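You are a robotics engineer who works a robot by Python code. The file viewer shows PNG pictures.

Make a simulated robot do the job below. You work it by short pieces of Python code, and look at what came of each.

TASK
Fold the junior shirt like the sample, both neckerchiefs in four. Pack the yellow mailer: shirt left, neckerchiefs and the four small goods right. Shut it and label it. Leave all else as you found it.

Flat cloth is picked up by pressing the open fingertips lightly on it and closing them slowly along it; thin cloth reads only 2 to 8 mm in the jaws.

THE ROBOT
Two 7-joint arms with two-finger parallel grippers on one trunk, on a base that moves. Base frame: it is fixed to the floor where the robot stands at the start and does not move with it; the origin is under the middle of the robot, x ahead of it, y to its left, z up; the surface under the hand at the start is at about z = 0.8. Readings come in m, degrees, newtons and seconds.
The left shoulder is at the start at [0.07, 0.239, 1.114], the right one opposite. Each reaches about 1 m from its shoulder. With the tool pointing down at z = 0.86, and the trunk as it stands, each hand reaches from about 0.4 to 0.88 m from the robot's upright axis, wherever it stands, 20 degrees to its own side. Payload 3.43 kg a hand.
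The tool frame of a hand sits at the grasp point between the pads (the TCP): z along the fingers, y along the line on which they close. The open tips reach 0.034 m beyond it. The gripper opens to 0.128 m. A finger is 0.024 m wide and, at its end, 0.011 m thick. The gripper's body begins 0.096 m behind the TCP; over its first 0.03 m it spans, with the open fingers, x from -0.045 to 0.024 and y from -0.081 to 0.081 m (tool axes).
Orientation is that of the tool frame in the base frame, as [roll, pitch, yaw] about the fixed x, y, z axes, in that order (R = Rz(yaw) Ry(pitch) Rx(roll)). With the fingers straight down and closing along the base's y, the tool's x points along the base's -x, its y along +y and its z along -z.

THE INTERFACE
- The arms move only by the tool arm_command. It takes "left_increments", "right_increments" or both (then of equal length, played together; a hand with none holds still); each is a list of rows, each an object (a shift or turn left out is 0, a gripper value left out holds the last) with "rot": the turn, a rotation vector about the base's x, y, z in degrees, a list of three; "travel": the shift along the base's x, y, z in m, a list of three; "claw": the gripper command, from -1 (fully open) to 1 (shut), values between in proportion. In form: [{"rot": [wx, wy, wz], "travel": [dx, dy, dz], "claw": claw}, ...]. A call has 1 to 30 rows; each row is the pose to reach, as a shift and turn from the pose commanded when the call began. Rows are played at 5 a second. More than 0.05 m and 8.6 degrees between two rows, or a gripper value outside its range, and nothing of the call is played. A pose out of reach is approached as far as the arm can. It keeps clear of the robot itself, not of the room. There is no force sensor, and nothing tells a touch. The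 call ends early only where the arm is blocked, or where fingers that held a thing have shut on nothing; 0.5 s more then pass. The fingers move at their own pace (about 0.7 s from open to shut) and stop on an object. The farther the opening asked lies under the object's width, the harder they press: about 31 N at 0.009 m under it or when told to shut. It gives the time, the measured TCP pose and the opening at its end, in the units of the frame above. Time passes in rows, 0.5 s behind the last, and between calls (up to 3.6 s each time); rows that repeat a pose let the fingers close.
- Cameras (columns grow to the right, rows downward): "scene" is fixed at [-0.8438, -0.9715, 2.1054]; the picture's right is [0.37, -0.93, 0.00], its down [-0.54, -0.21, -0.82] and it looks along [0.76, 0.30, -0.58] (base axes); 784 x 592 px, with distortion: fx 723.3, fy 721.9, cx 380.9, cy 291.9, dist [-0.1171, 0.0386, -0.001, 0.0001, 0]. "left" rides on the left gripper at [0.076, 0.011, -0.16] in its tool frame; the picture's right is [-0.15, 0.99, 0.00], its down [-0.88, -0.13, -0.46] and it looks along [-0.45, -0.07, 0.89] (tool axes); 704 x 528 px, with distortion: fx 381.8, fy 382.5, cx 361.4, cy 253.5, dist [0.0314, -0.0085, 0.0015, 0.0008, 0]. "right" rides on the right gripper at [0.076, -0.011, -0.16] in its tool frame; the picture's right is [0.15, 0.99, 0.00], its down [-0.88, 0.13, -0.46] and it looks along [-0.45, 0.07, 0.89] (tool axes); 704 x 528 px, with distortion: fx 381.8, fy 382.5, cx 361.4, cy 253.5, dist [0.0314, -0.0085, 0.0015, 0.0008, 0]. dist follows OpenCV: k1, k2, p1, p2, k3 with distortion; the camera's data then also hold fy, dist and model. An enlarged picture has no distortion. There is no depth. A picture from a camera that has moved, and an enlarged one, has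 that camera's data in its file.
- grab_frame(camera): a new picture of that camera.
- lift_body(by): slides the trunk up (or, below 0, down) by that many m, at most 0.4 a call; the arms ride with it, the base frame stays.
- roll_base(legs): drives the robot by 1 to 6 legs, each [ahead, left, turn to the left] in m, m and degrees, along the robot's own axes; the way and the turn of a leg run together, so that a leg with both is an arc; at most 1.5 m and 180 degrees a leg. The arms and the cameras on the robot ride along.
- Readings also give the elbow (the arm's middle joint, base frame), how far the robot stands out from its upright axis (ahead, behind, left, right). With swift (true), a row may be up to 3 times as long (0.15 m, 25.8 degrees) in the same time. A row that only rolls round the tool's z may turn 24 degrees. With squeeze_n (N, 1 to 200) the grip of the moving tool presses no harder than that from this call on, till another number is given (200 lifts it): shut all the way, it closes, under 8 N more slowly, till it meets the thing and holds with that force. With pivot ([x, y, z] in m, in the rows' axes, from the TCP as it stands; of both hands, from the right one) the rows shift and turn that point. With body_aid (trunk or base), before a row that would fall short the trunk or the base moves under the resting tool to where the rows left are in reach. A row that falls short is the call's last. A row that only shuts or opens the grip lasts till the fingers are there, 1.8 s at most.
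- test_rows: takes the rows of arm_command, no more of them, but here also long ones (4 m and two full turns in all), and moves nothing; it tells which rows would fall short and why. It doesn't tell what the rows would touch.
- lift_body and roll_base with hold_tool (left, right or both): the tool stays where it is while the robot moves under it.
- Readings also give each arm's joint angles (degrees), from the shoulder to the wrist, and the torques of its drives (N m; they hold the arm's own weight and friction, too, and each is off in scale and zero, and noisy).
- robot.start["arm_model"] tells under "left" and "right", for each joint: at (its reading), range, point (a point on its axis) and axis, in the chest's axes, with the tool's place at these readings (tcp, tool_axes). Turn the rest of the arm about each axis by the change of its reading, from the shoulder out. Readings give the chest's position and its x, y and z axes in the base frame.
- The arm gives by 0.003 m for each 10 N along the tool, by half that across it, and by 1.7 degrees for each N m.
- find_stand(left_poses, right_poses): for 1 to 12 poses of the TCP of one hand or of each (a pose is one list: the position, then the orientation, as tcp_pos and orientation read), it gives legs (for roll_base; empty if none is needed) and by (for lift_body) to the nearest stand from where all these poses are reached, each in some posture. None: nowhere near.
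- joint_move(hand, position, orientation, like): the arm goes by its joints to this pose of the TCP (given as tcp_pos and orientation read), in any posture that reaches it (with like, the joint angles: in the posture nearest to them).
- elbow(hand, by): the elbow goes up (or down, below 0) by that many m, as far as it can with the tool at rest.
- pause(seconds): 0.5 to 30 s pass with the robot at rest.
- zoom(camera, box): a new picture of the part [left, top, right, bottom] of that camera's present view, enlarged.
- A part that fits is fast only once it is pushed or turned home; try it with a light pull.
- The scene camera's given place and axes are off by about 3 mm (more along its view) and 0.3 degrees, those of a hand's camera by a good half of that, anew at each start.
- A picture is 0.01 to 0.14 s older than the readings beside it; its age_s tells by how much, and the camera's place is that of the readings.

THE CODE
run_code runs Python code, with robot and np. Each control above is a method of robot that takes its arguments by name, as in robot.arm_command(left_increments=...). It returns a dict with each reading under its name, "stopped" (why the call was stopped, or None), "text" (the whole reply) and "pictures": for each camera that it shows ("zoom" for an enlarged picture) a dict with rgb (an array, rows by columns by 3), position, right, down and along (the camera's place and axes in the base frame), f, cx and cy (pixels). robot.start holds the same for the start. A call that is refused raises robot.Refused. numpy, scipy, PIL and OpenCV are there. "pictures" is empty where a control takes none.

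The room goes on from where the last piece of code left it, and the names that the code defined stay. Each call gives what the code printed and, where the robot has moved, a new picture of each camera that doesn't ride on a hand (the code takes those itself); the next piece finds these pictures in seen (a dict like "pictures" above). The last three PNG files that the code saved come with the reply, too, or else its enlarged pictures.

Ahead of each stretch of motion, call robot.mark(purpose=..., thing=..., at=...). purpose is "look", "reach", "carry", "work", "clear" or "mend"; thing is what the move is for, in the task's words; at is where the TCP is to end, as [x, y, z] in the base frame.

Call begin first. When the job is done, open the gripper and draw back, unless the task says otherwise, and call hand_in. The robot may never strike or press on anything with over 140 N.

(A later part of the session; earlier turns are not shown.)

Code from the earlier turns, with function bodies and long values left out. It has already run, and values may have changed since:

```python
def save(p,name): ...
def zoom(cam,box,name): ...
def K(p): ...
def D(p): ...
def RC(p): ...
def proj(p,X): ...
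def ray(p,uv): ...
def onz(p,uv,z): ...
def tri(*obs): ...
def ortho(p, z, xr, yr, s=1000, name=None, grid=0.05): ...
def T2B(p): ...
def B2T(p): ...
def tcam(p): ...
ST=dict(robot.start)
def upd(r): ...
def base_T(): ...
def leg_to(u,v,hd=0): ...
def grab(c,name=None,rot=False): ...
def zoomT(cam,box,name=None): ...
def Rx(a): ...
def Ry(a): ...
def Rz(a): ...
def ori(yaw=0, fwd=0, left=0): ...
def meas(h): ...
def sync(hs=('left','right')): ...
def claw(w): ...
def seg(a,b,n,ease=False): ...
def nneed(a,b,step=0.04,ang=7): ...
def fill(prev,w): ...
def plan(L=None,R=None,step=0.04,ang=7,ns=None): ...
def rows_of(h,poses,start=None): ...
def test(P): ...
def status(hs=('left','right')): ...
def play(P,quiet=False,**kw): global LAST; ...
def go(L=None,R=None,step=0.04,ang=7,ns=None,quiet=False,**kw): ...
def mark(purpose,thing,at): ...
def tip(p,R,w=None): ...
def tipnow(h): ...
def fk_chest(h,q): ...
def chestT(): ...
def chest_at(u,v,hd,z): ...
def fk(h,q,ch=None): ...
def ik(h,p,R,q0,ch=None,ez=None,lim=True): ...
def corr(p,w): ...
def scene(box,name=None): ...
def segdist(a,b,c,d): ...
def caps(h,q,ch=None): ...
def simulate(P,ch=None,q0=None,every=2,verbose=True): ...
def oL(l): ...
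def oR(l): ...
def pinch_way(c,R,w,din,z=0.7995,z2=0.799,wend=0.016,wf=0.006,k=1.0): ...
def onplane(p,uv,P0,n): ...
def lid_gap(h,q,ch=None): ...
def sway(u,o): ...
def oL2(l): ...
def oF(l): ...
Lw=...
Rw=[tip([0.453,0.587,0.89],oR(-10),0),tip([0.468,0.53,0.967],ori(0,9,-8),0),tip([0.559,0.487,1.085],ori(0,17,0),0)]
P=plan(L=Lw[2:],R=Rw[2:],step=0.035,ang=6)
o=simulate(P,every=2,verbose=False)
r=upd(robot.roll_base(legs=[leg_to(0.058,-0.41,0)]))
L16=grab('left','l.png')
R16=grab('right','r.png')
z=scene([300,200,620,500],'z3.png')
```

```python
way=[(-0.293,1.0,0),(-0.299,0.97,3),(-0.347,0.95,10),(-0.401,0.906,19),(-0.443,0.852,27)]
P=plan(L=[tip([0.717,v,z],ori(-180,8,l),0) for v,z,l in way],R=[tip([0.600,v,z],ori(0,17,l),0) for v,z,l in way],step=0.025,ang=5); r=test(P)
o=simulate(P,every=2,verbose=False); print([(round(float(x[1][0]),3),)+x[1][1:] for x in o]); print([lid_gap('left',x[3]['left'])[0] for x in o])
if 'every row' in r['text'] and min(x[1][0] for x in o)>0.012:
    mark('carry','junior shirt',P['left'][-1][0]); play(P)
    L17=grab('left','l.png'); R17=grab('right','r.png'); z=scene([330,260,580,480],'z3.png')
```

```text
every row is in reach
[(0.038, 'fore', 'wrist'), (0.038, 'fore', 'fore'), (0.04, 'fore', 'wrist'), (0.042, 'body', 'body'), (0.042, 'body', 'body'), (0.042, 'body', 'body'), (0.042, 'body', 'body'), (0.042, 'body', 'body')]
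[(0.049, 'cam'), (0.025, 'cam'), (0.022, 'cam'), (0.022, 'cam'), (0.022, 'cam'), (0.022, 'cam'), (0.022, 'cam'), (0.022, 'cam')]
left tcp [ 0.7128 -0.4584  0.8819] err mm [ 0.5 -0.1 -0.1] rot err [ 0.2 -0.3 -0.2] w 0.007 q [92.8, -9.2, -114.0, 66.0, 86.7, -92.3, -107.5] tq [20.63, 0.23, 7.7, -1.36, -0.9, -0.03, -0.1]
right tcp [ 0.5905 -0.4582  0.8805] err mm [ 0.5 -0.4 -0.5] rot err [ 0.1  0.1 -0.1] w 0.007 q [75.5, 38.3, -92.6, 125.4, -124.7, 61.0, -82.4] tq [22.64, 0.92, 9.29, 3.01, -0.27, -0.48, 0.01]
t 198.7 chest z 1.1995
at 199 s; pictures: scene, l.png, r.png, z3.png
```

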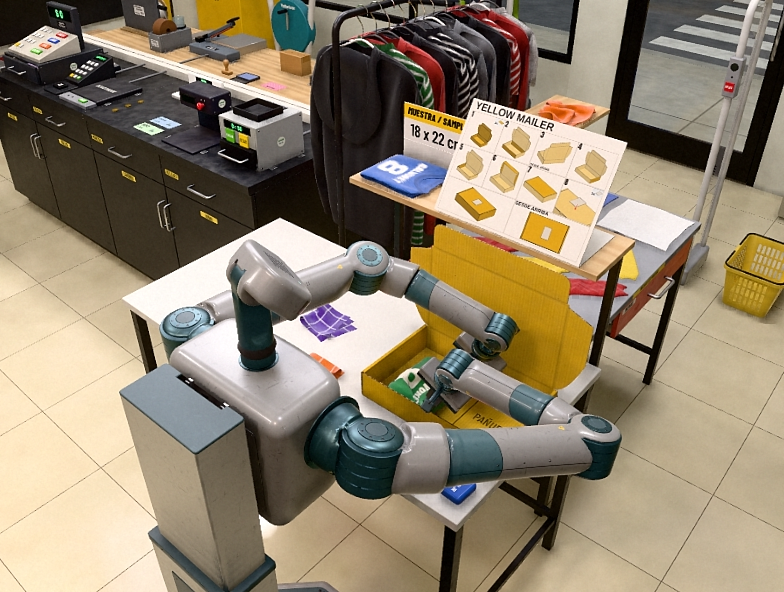

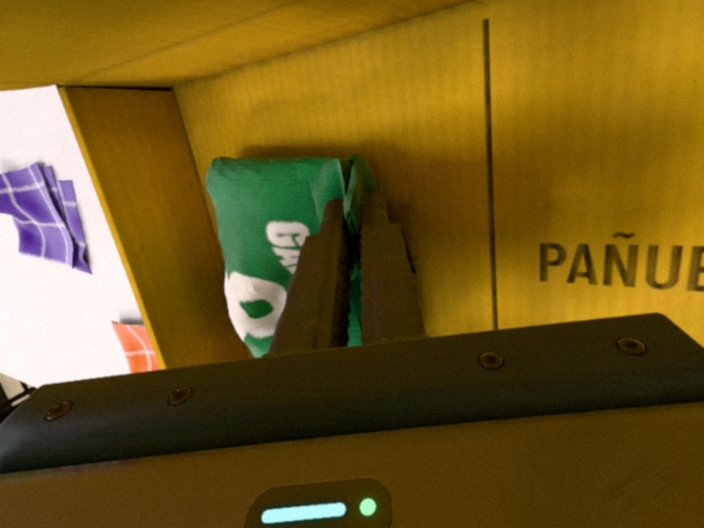

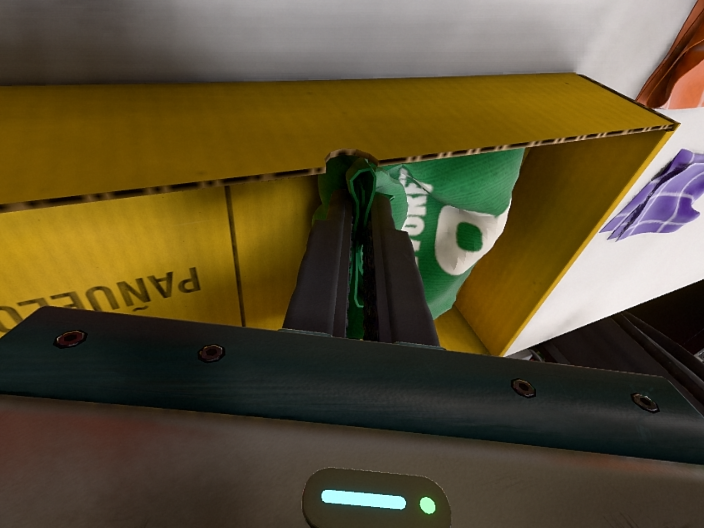

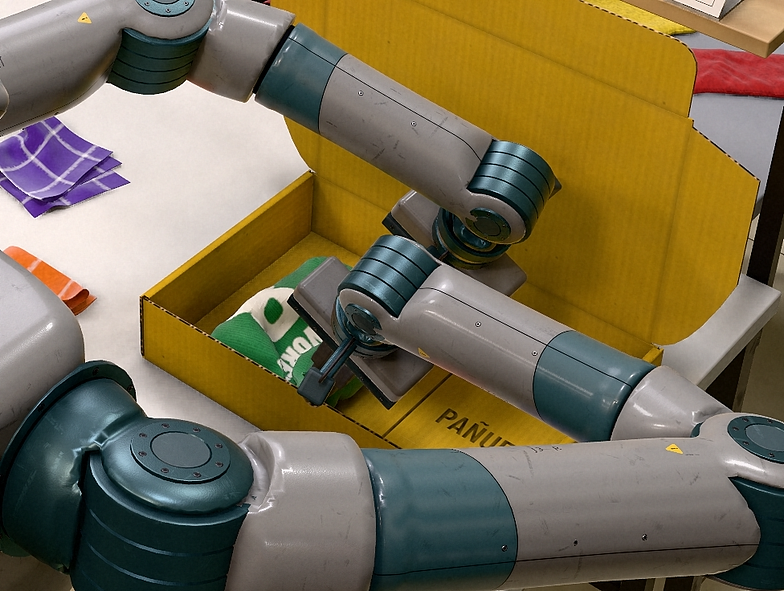

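```python
print(onz(L17,(208,178),0.83),onz(L17,(213,158),0.83),onz(L17,(340,158),0.83))
way=[(-0.458,0.838,34,0),(-0.465,0.842,32,0.036),(-0.51,0.868,24,0.045),(-0.51,0.93,10,0.05)]
uu=[(0.717,0.600,8,17),(0.717,0.600,8,17),(0.717,0.598,8,16),(0.715,0.585,8,13)]
P=plan(L=[tip([a,v,z],ori(-180,fa,l),w) for (v,z,l,w),(a,b,fa,fb) in zip(way,uu)],R=[tip([b,v,z],ori(0,fb,l),w) for (v,z,l,w),(a,b,fa,fb) in zip(way,uu)],ns=[2,2,2,2]); r=test(P)
o=simulate(P,every=2,verbose=False); print([(round(float(x[1][0]),3),)+x[1][1:] for x in o]); print([lid_gap('left',x[3]['left'])[0] for x in o])
if 'every row' in r['text'] and min(x[1][0] for x in o)>0.012:
    mark('clear','junior shirt',P['left'][-1][0]); play(P)
    L17=grab('left','l.png'); R17=grab('right','r.png'); z=scene([350,300,510,440],'z3.png')
```

```text
[ 0.7431 -0.3056  0.83  ] [ 0.7567 -0.3164  0.83  ] [ 0.7472 -0.4226  0.83  ]
every row is in reach
[(0.032, 'fore', 'body'), (0.034, 'fore', 'body'), (0.037, 'fore', 'wrist'), (0.041, 'fore', 'wrist')]
[(0.022, 'cam'), (0.022, 'cam'), (0.022, 'cam'), (0.024, 'cam')]
left tcp [ 0.7108 -0.5142  0.9623] err mm [ 0.5  1.7 -0.9] rot err [ 0.3  0.1 -0.1] w 0.0503 q [97.6, -5.2, -103.1, 70.5, 91.1, -87.3, -106.2] tq [19.94, 0.94, 8.88, -0.87, -0.74, 0.14, 0.01]
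right tcp [ 0.5778 -0.5141  0.9628] err mm [0.4 1.6 0.2] rot err [ 0.  -0.  -0.1] w 0.0503 q [91.3, 37.5, -93.1, 127.7, -104.3, 78.0, -86.5] tq [23.24, -0.88, 9.11, 0.03, -0.28, -0.16, 0.03]
t 201.5 chest z 1.1999
at 202 s; pictures: scene, l.png, r.png, z3.png
```

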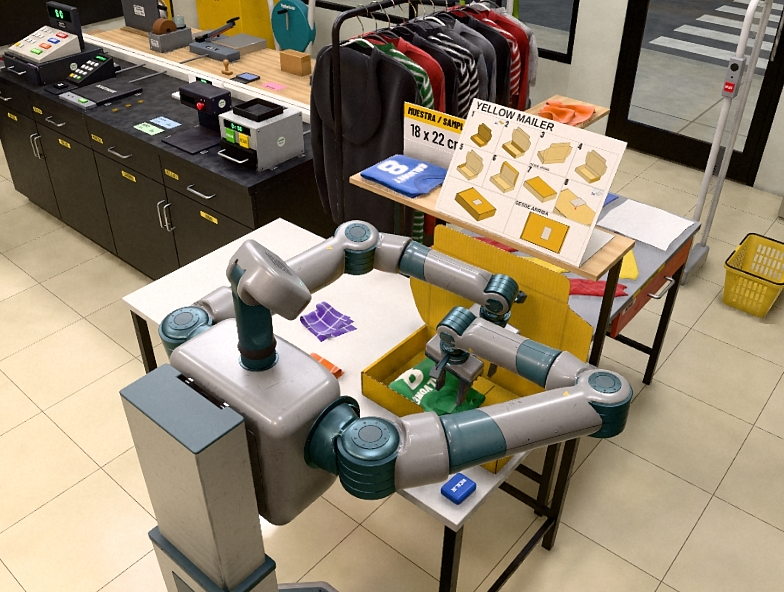

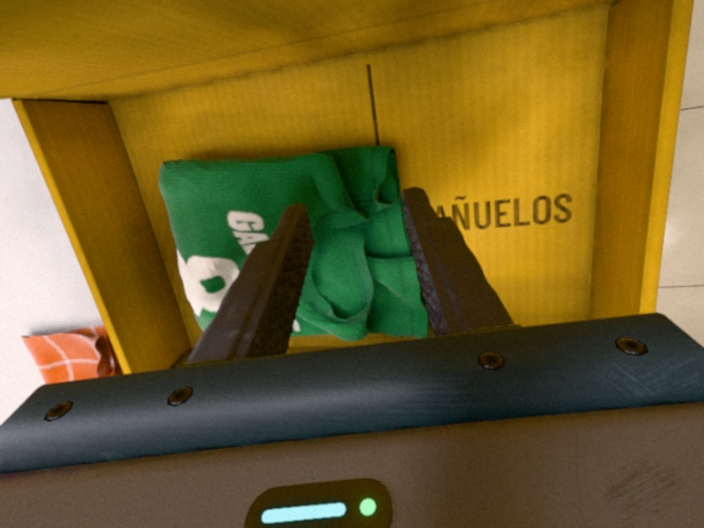

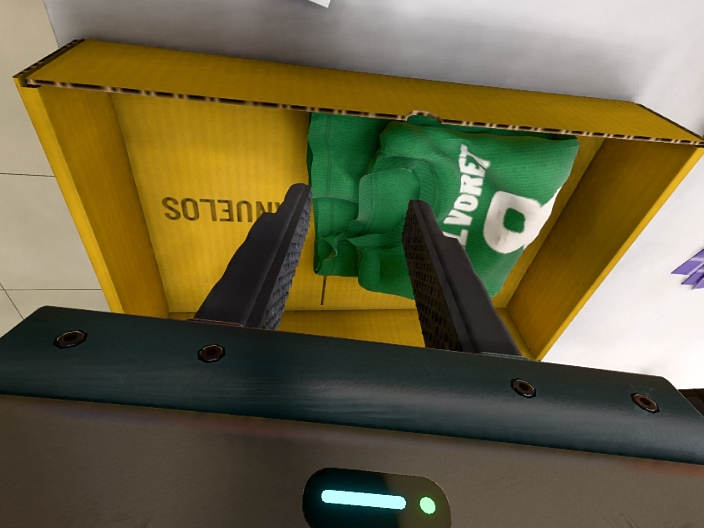

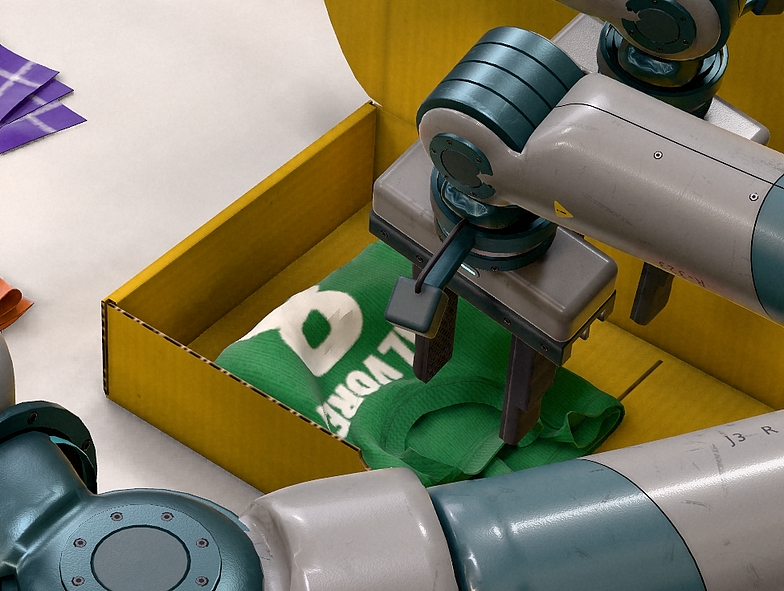

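```python
ortho(L17,0.825,(0.53,0.83),(-0.60,-0.24),2200,'o1.png',0.05);
ortho(R17,0.825,(0.53,0.83),(-0.60,-0.24),2200,'o2.png',0.05);
zl=zoomT('left',[260,130,460,350],'z1.png')
```

```text
at 202 s; pictures: o1.png, o2.png, z1.png
```

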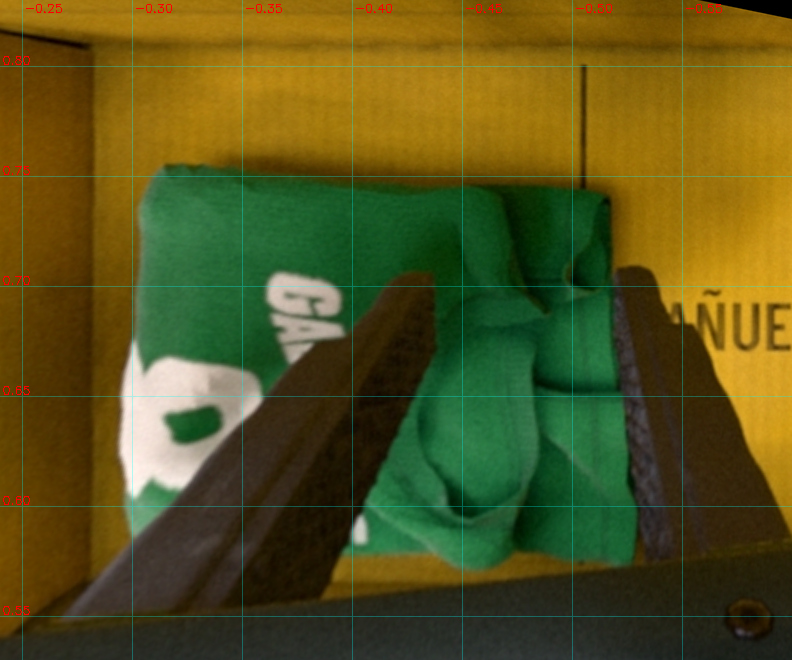

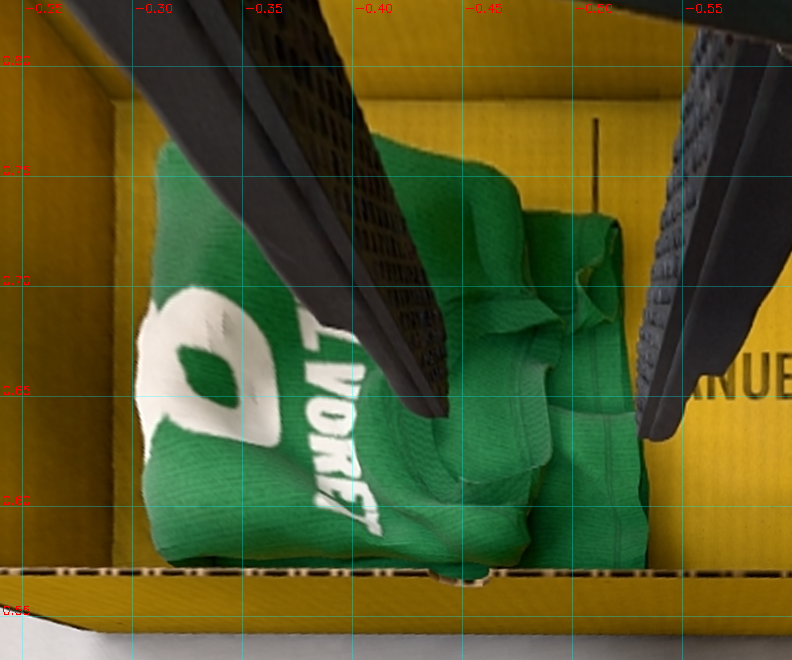

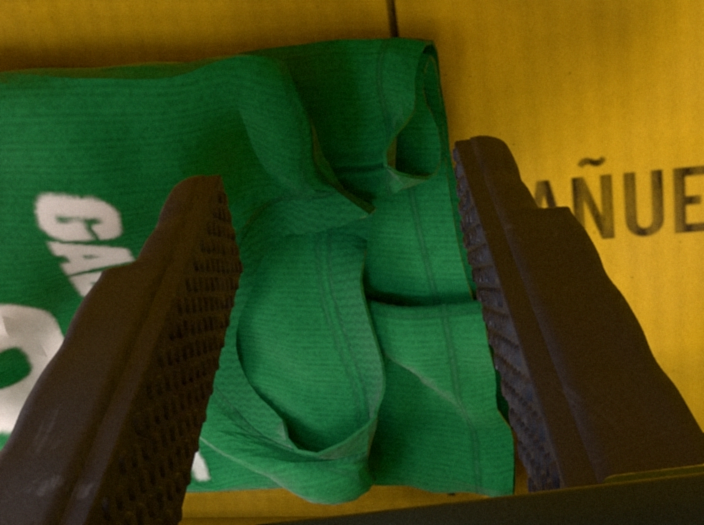

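```python
print('8 hole',tri((L17,(210,285)),(R17,(512,220))),tri((z,(325,320)),(R17,(512,220))))
print('far tip',tri((L17,(366,218)),(R17,(347,240))))
print('hem far',tri((L17,(395,148)),(R17,(315,270))))
print('T',tri((L17,(296,325)),(R17,(487,152))))
print('rib',tri((z,(415,425)),(R17,(412,170))))
print('hem mid',tri((L17,(413,257)),(R17,(312,196))))
zr=zoomT('right',[290,100,600,330],'z1.png')
```

```text
8 hole (array([ 0.6464, -0.3466,  0.8453]), [6.258366939124274, 6.189545891155802]) (array([ 0.6311, -0.3669,  0.8678]), [5.353687632019661, 4.0403748007417954])
far tip (array([ 0.6881, -0.4904,  0.8249]), [3.504026276840103, 3.1048373205945072])
hem far (array([ 0.7394, -0.5176,  0.811 ]), [1.7869525348913797, 1.3685568031887057])
T (array([ 0.5894, -0.3984,  0.8286]), [6.940135707885347, 8.349436511561136])
rib (array([ 0.5794, -0.4717,  0.8873]), [0.6055324145438329, 0.5883129391805153])
hem mid (array([ 0.6475, -0.5246,  0.816 ]), [3.5445388041808448, 3.5226441944057942])
at 202 s; pictures: z1.png
```

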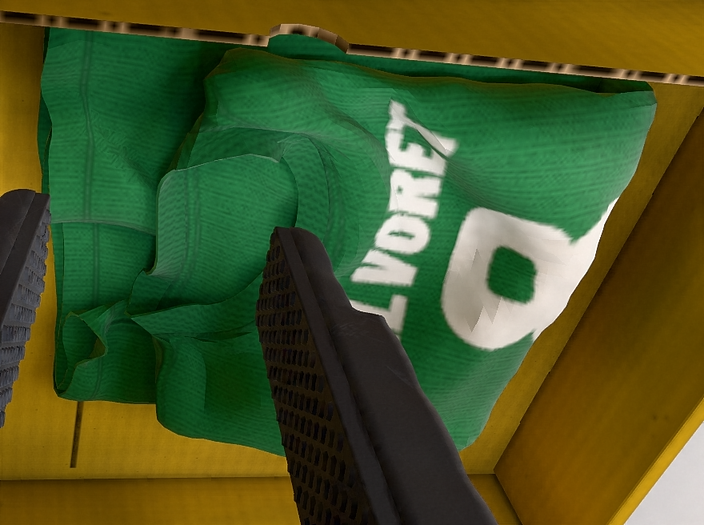

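```python
for zz in (0.825,0.835,0.845,0.855):
    print(zz,'L',[onz(zl,uv,zz)[:2] for uv in [(365,240),(368,300),(385,370)]],'R',[onz(zr,uv,zz)[:2] for uv in [(160,178),(158,230),(150,272)]],'S',[onz(z,uv,zz)[:2] for uv in [(475,478),(497,452)]])
z2=scene([405,375,485,425],'z2.png')
```

```text
0.825 L [array([ 0.6773, -0.4854]), array([ 0.6549, -0.4832]), array([ 0.6271, -0.4856])] R [array([ 0.6224, -0.4904]), array([ 0.6444, -0.488 ]), array([ 0.6638, -0.4885])] S [array([ 0.6206, -0.4892]), array([ 0.6469, -0.4863])]
0.835 L [array([ 0.6801, -0.4877]), array([ 0.6585, -0.4856]), array([ 0.6316, -0.4879])] R [array([ 0.6168, -0.4926]), array([ 0.6379, -0.4903]), array([ 0.6566, -0.4907])] S [array([ 0.612 , -0.4947]), array([ 0.6381, -0.4919])]
0.845 L [array([ 0.6829, -0.4901]), array([ 0.6621, -0.488 ]), array([ 0.6361, -0.4903])] R [array([ 0.6111, -0.4947]), array([ 0.6315, -0.4926]), array([ 0.6494, -0.493 ])] S [array([ 0.6034, -0.5002]), array([ 0.6294, -0.4974])]
0.855 L [array([ 0.6858, -0.4924]), array([ 0.6656, -0.4904]), array([ 0.6406, -0.4926])] R [array([ 0.6054, -0.4969]), array([ 0.625 , -0.4948]), array([ 0.6423, -0.4952])] S [array([ 0.5949, -0.5057]), array([ 0.6206, -0.503 ])]
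at 202 s; pictures: z2.png
```

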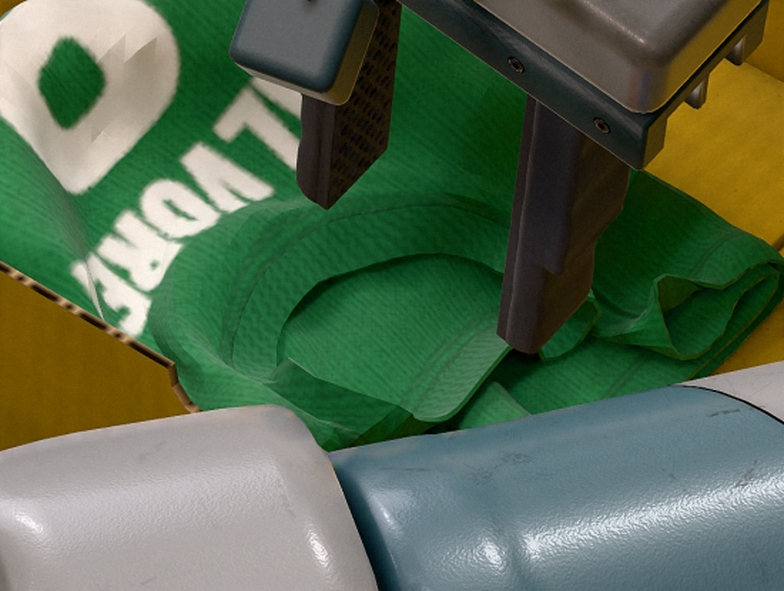

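```python
RL_=ori(-180,-9,4); RR_=ori(0,17,22)
Lw=[tip([0.66,-0.48,0.87],RL_,0.045),tip([0.652,-0.475,0.817],RL_,0.045)]
Rw=[tip([0.59,-0.525,0.87],RR_,0.0),tip([0.598,-0.514,0.809],RR_,0.0)]
L2=[tip([0.652,-0.461,0.816],RL_,0.016),tip([0.652,-0.456,0.816],RL_,0.0),(None,None,0.0)]
L3_=[tip([0.652,-0.465,0.835],RL_,0.0),tip([0.654,-0.497,0.833],RL_,0.0)]
P=plan(L=Lw+L2+L3_,R=Rw+[(None,None,None)]*5,ns=[0,3,4,1,1,2,3]); r=test(P)
o=simulate(P,every=2,verbose=False); print([(round(float(x[1][0]),3),)+x[1][1:] for x in o]); print([lid_gap('left',x[3]['left'])[0] for x in o])
```

```text
every row is in reach
[(0.042, 'body', 'body'), (0.037, 'body', 'body'), (0.026, 'body', 'body'), (0.026, 'body', 'body'), (0.026, 'body', 'body'), (0.026, 'body', 'body'), (0.027, 'body', 'body'), (0.029, 'body', 'body'), (0.029, 'body', 'body')]
[(0.016, 'cam'), (0.016, 'cam'), (0.021, 'cam'), (0.021, 'cam'), (0.021, 'cam'), (0.021, 'cam'), (0.021, 'cam'), (0.02, 'cam'), (0.019, 'cam')]
at 202 s; pictures: scene
```

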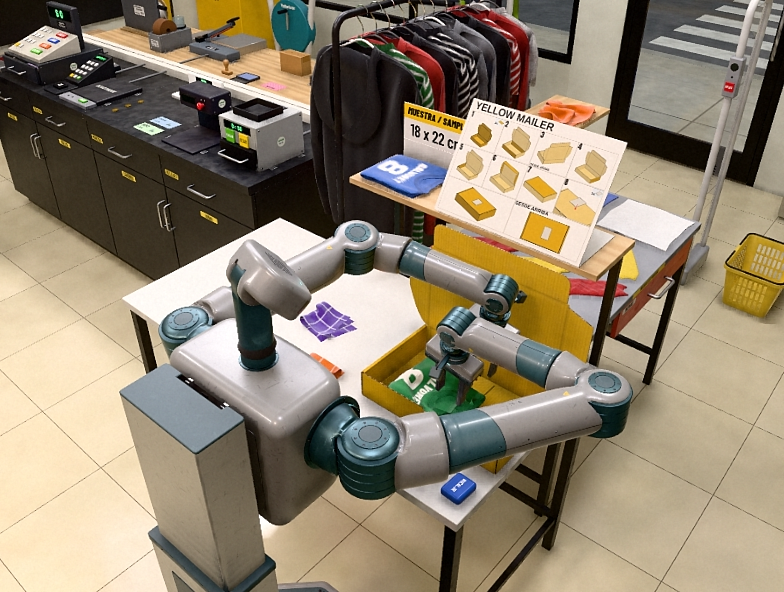

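```python
mark('mend','junior shirt',Lw[-1][0])
go(L=Lw,R=Rw,ns=[0,3])
L18=grab('left','l.png'); R18=grab('right','r.png'); zl=zoomT('left',[230,100,490,320],'z1.png')
```

```text
left tcp [ 0.658  -0.4774  0.8504] err mm [ 0.6 -0.  -0.1] rot err [ 0.2  0.1 -0.1] w 0.0444 q [85.5, 1.6, -102.3, 72.1, 96.6, -83.7, -110.2] tq [19.96, -1.08, 9.38, 0.22, -0.12, 0.06, -0.07]
right tcp [ 0.5881 -0.5246  0.8429] err mm [0.1 1.6 3.8] rot err [ 0.3 -0.2  0.2] w 0.0 q [73.6, 45.1, -96.1, 125.3, -126.6, 59.4, -88.7] tq [17.26, 1.91, 4.24, 1.07, 0.19, 0.14, -0.07]
t 204.1 chest z 1.203
at 204 s; pictures: scene, l.png, r.png, z1.png
```

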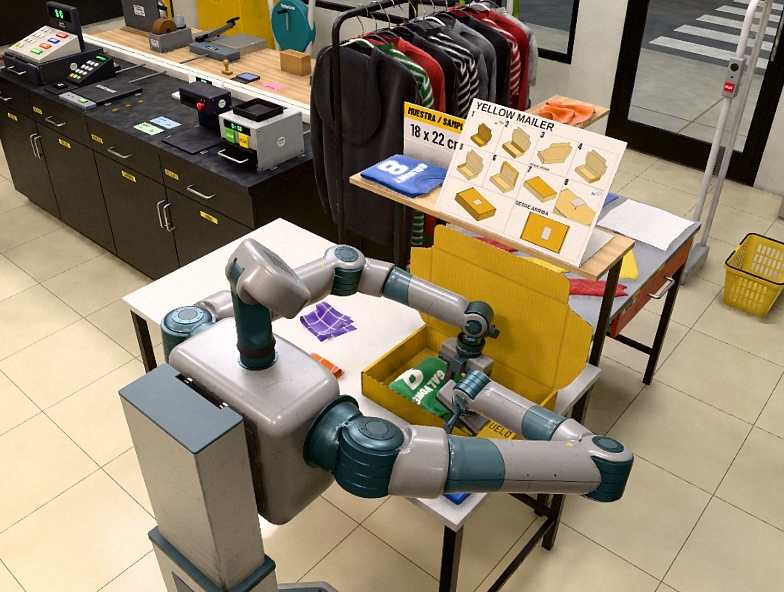

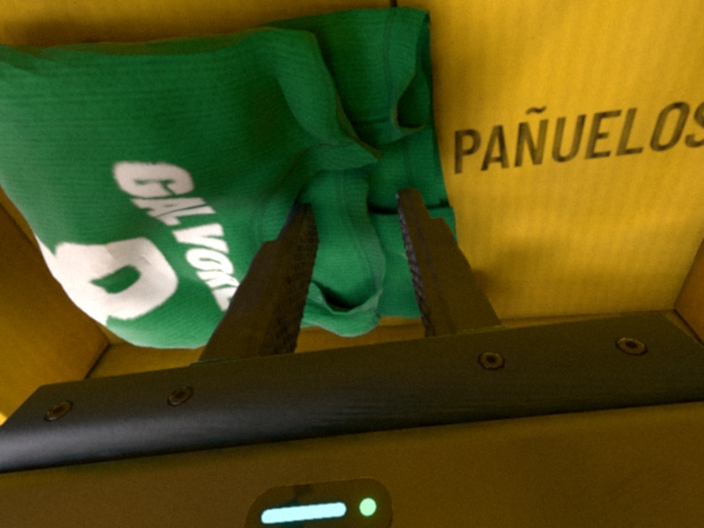

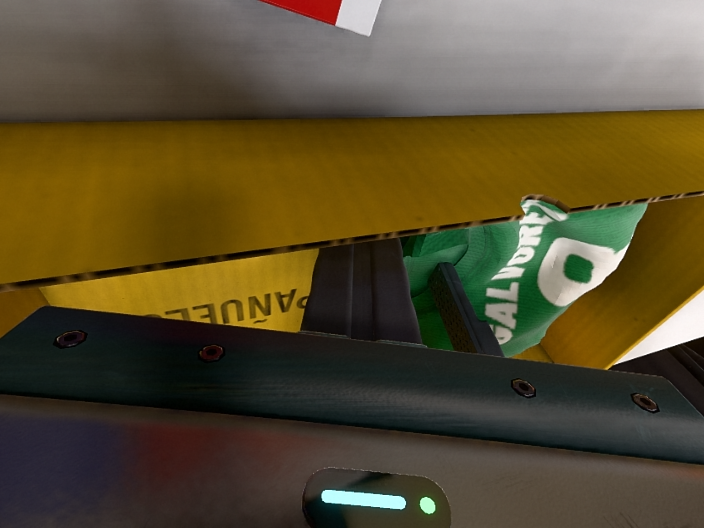

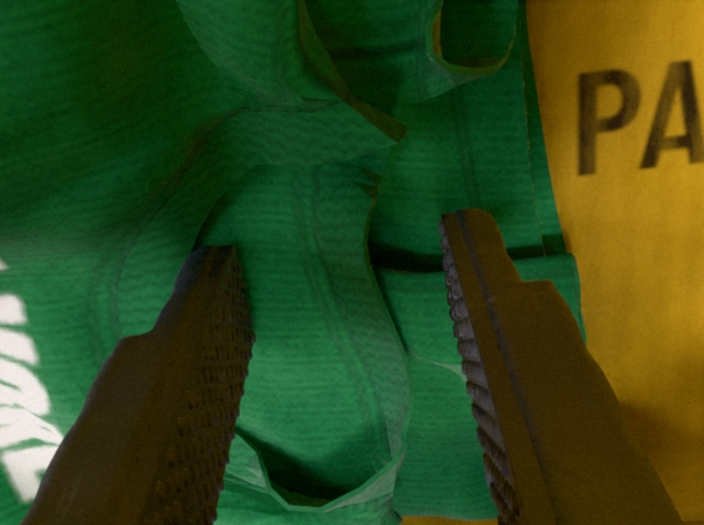

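```python
go(L=L2,ns=[4,1,1])
zl=zoomT('left',[230,100,490,320],'z1.png')
if ST['left_width']>0.0008:
    go(L=L3_,ns=[2,3])
L18=grab('left','l.png'); z=scene([370,330,500,440],'z3.png')
```

```text
left tcp [ 0.6573 -0.4586  0.8501] err mm [ 0.  -0.3  0.6] rot err [ 0.1 -0.1 -0.2] w 0.0019 q [85.6, 4.2, -102.3, 75.0, 95.9, -83.4, -109.9] tq [20.75, -0.61, 9.27, 1.05, -0.33, 0.1, 0.02]
t 205.5 chest z 1.203
left tcp [ 0.6596 -0.4993  0.8669] err mm [0.3 0.1 0.4] rot err [ 0.2 -0.1 -0.2] w 0.0019 q [87.0, -1.1, -101.8, 69.7, 98.2, -84.8, -110.2] tq [20.17, -0.71, 9.47, 0.14, -0.34, 0.22, -0.09]
t 206.9 chest z 1.2
at 207 s; pictures: scene, z1.png, l.png, z3.png
```

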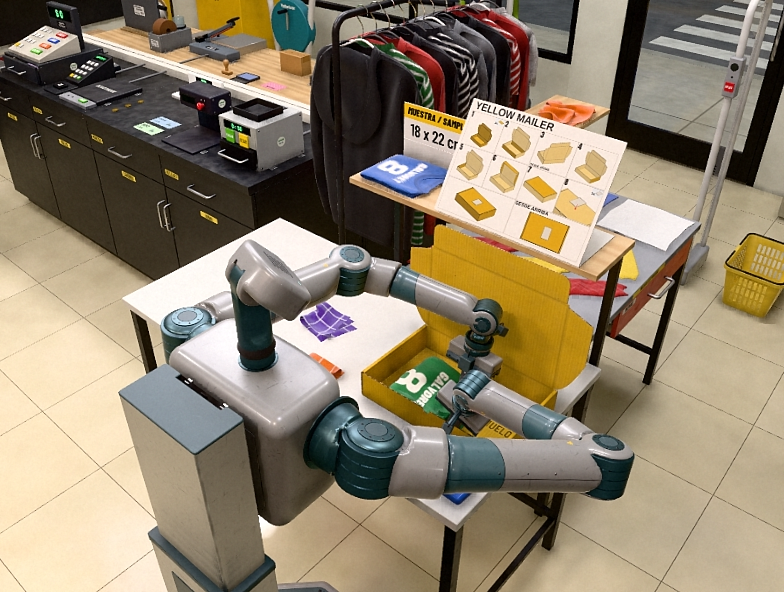

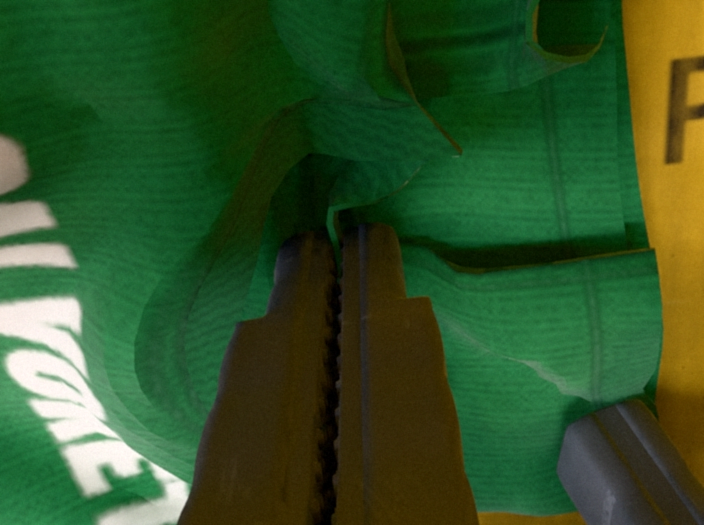

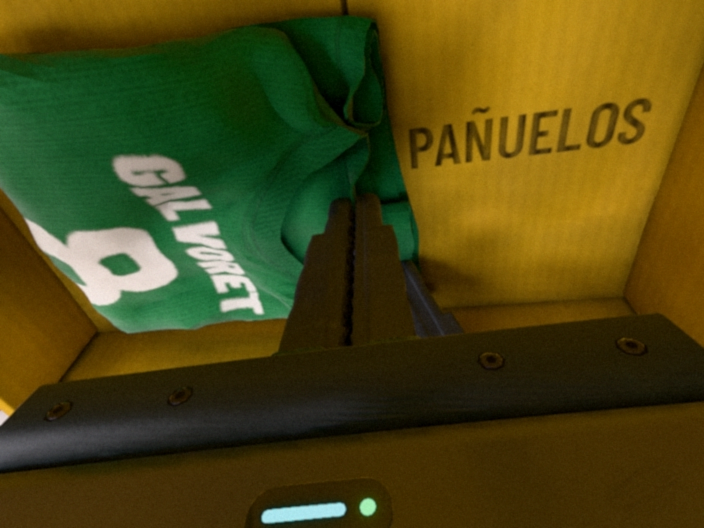

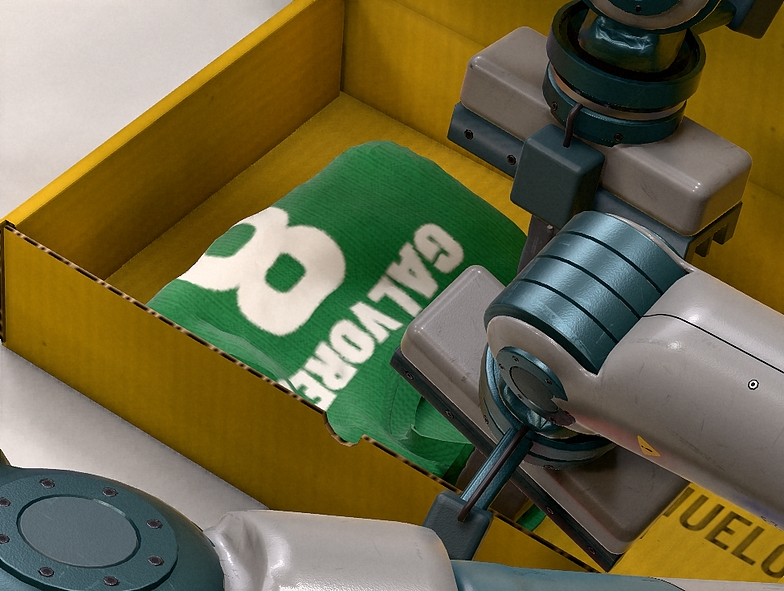

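```python
Lw=[tip([0.654,-0.506,0.829],RL_,0.0),tip([0.654,-0.504,0.826],RL_,0.0),tip([0.657,-0.464,0.826],RL_,0.0)]
Rw=[(None,None,None),tip([0.598,-0.514,0.8118],RR_,0.0),tip([0.601,-0.474,0.8118],RR_,0.0)]
mark('work','junior shirt',Lw[-1][0])
go(L=Lw,R=Rw,ns=[1,1,4])
L18=grab('left','l.png'); z=scene([350,320,500,440],'z3.png')
```

```text
left tcp [ 0.6624 -0.4664  0.8597] err mm [ 0.1 -0.   0.2] rot err [ 0.1 -0.1 -0.1] w 0.0019 q [87.2, 3.0, -102.7, 73.6, 97.8, -83.6, -110.5] tq [20.69, -0.54, 8.93, 0.53, -0.16, 0.13, -0.05]
right tcp [ 0.5912 -0.4847  0.8435] err mm [0.2 1.5 1.6] rot err [ 0.1 -0.2  0.1] w 0.0 q [74.5, 39.2, -96.2, 124.1, -127.3, 62.0, -84.3] tq [21.12, 0.63, 7.45, 2.07, -0.1, -0.38, -0.04]
t 209.3 chest z 1.1992
at 209 s; pictures: scene, l.png, z3.png
```

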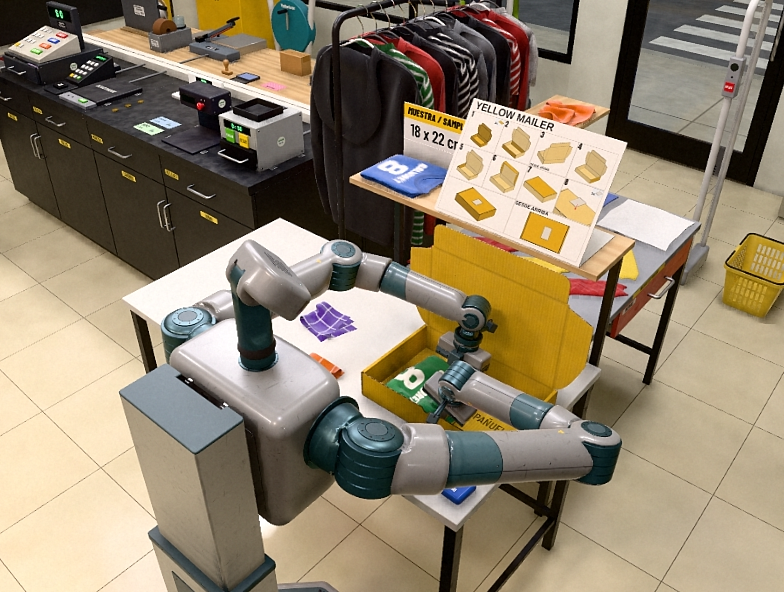

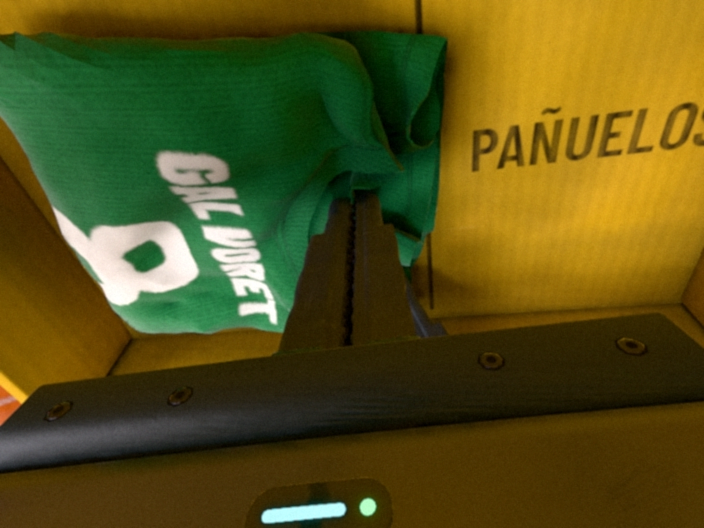

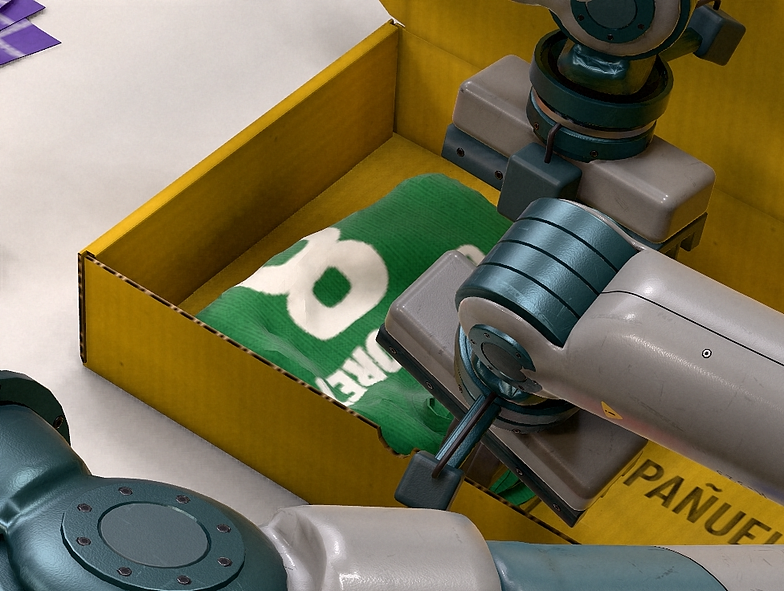

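```python
Lw=[tip([0.657,-0.478,0.828],RL_,0.0),tip([0.657,-0.49,0.83],RL_,0.03),tip([0.675,-0.51,0.885],ori(-180,0,3),0.03)]
Rw=[(None,None,None),tip([0.60,-0.485,0.83],RR_,0.0),tip([0.575,-0.57,0.92],ori(0,12,8),0.0)]
mark('clear','junior shirt',Lw[-1][0])
go(L=Lw,R=Rw,ns=[1,2,3])
L18=grab('left','l.png'); R18=grab('right','r.png'); ortho(L18,0.825,(0.53,0.83),(-0.60,-0.24),2200,'o1.png',0.05);
```

```text
left tcp [ 0.6761 -0.5117  0.919 ] err mm [1.1 0.1 0. ] rot err [ 0.2 -0.1 -0.1] w 0.0296 q [92.2, -0.5, -100.6, 75.6, 93.7, -83.2, -104.8] tq [20.07, -0.35, 9.41, -0.14, -0.43, 0.19, -0.04]
right tcp [ 0.5686 -0.5742  0.9531] err mm [0.7 0.4 0.2] rot err [ 0.2 -0.1 -0.1] w 0.0 q [91.4, 45.6, -94.9, 130.4, -103.8, 77.5, -92.2] tq [21.91, 0.09, 8.29, -0.15, -0.15, -0.28, -0.11]
t 211.8 chest z 1.2008
at 212 s; pictures: scene, l.png, r.png, o1.png
```

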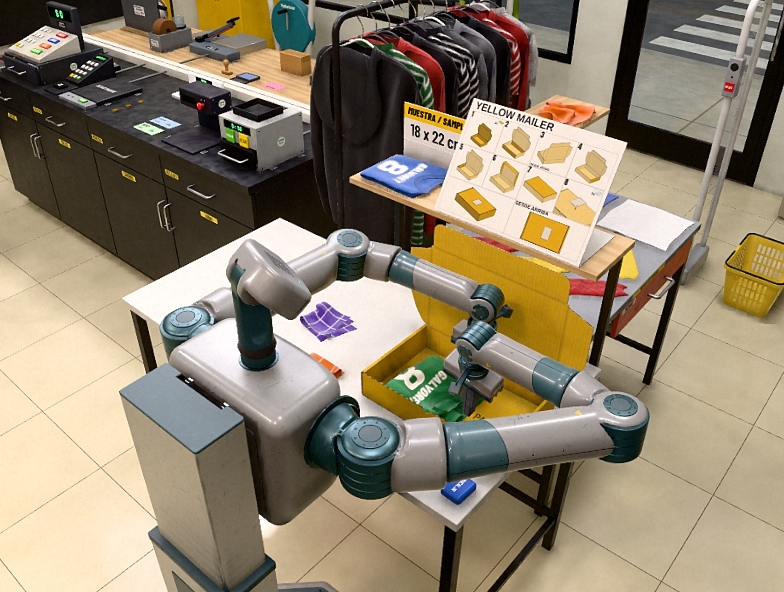

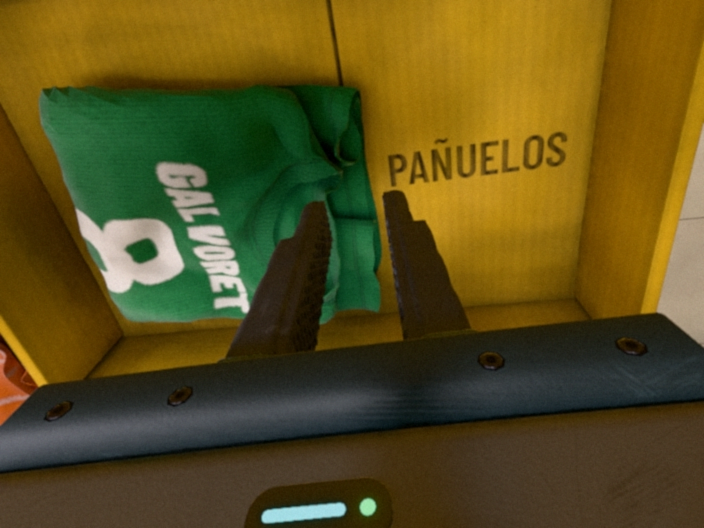

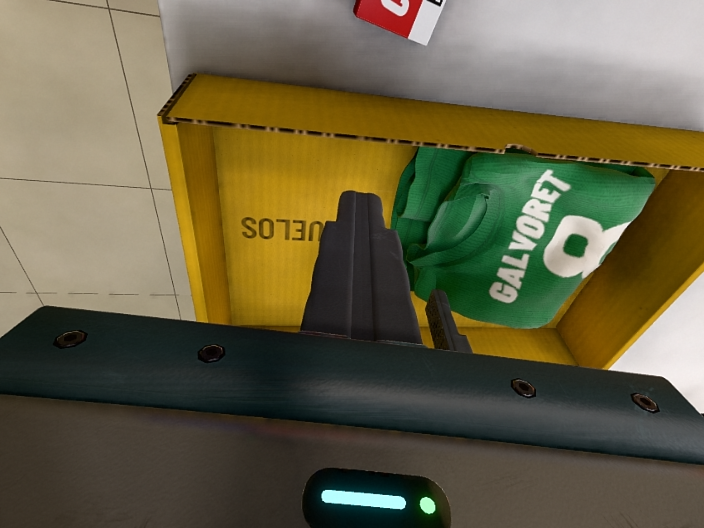

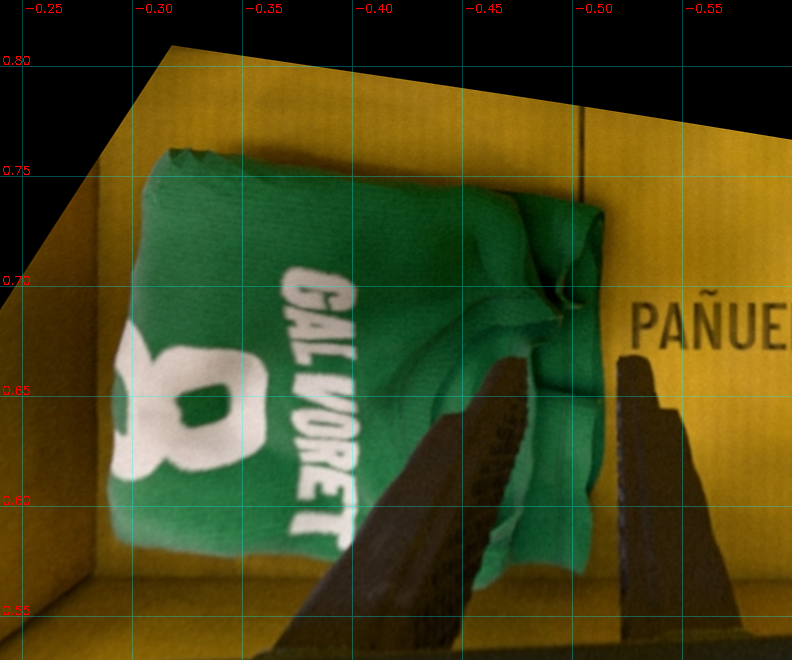

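```python
Lw=[tip([0.68,-0.42,0.95],ori(-160,0,0),0.04),tip([0.70,-0.12,0.96],ori(-75,0,0),0.048),tip([0.712,0.07,0.89],ori(0,0,-2),0.048)]
Rw=[tip([0.52,-0.68,0.97],ori(0,6,3),0.06),tip([0.47,-0.76,0.98],ori(0,0,0),0.08),(None,None,None)]
P=plan(L=Lw,R=Rw,ang=8.4,step=0.045); r=test(P)
o=simulate(P,every=2,verbose=False); print([round(float(x[1][0]),3) for x in o]); print([lid_gap('left',x[3]['left'])[0][0] for x in o])
if 'every row' in r['text']:
    mark('reach','neckerchiefs',P['left'][-1][0]); play(P)
    L19=grab('left','l.png'); R19=grab('right','r.png'); ortho(L19,0.808,(0.62,0.82),(-0.12,0.14),2500,'o1.png',0.02);
```

```text
every row is in reach
[0.103, 0.191, 0.262, 0.336, 0.359, 0.359, 0.359, 0.359, 0.359, 0.359, 0.359, 0.359]
[0.028, 0.03, 0.036, 0.044, 0.034, 0.026, 0.057, 0.105, 0.136, 0.15, 0.174, 0.19]
left tcp [0.7126 0.0715 0.9239] err mm [ 0.6  0.4 -0.1] rot err [-0.1  0.2  0. ] w 0.0485 q [97.8, 55.9, -109.5, 77.6, 99.2, -77.6, 19.5] tq [16.81, -1.86, 9.5, -0.35, -0.31, 0.22, -0.04]
right tcp [ 0.4705 -0.7606  1.0147] err mm [ 0.5 -0.6  0.7] rot err [-0.2  0.  -0.2] w 0.081 q [101.0, 71.5, -92.9, 136.1, -82.4, 92.8, -114.8] tq [14.05, -3.07, 7.99, -1.44, 0.05, 0.03, -0.08]
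t 217.6 chest z 1.2014
at 218 s; pictures: scene, l.png, r.png, o1.png
```

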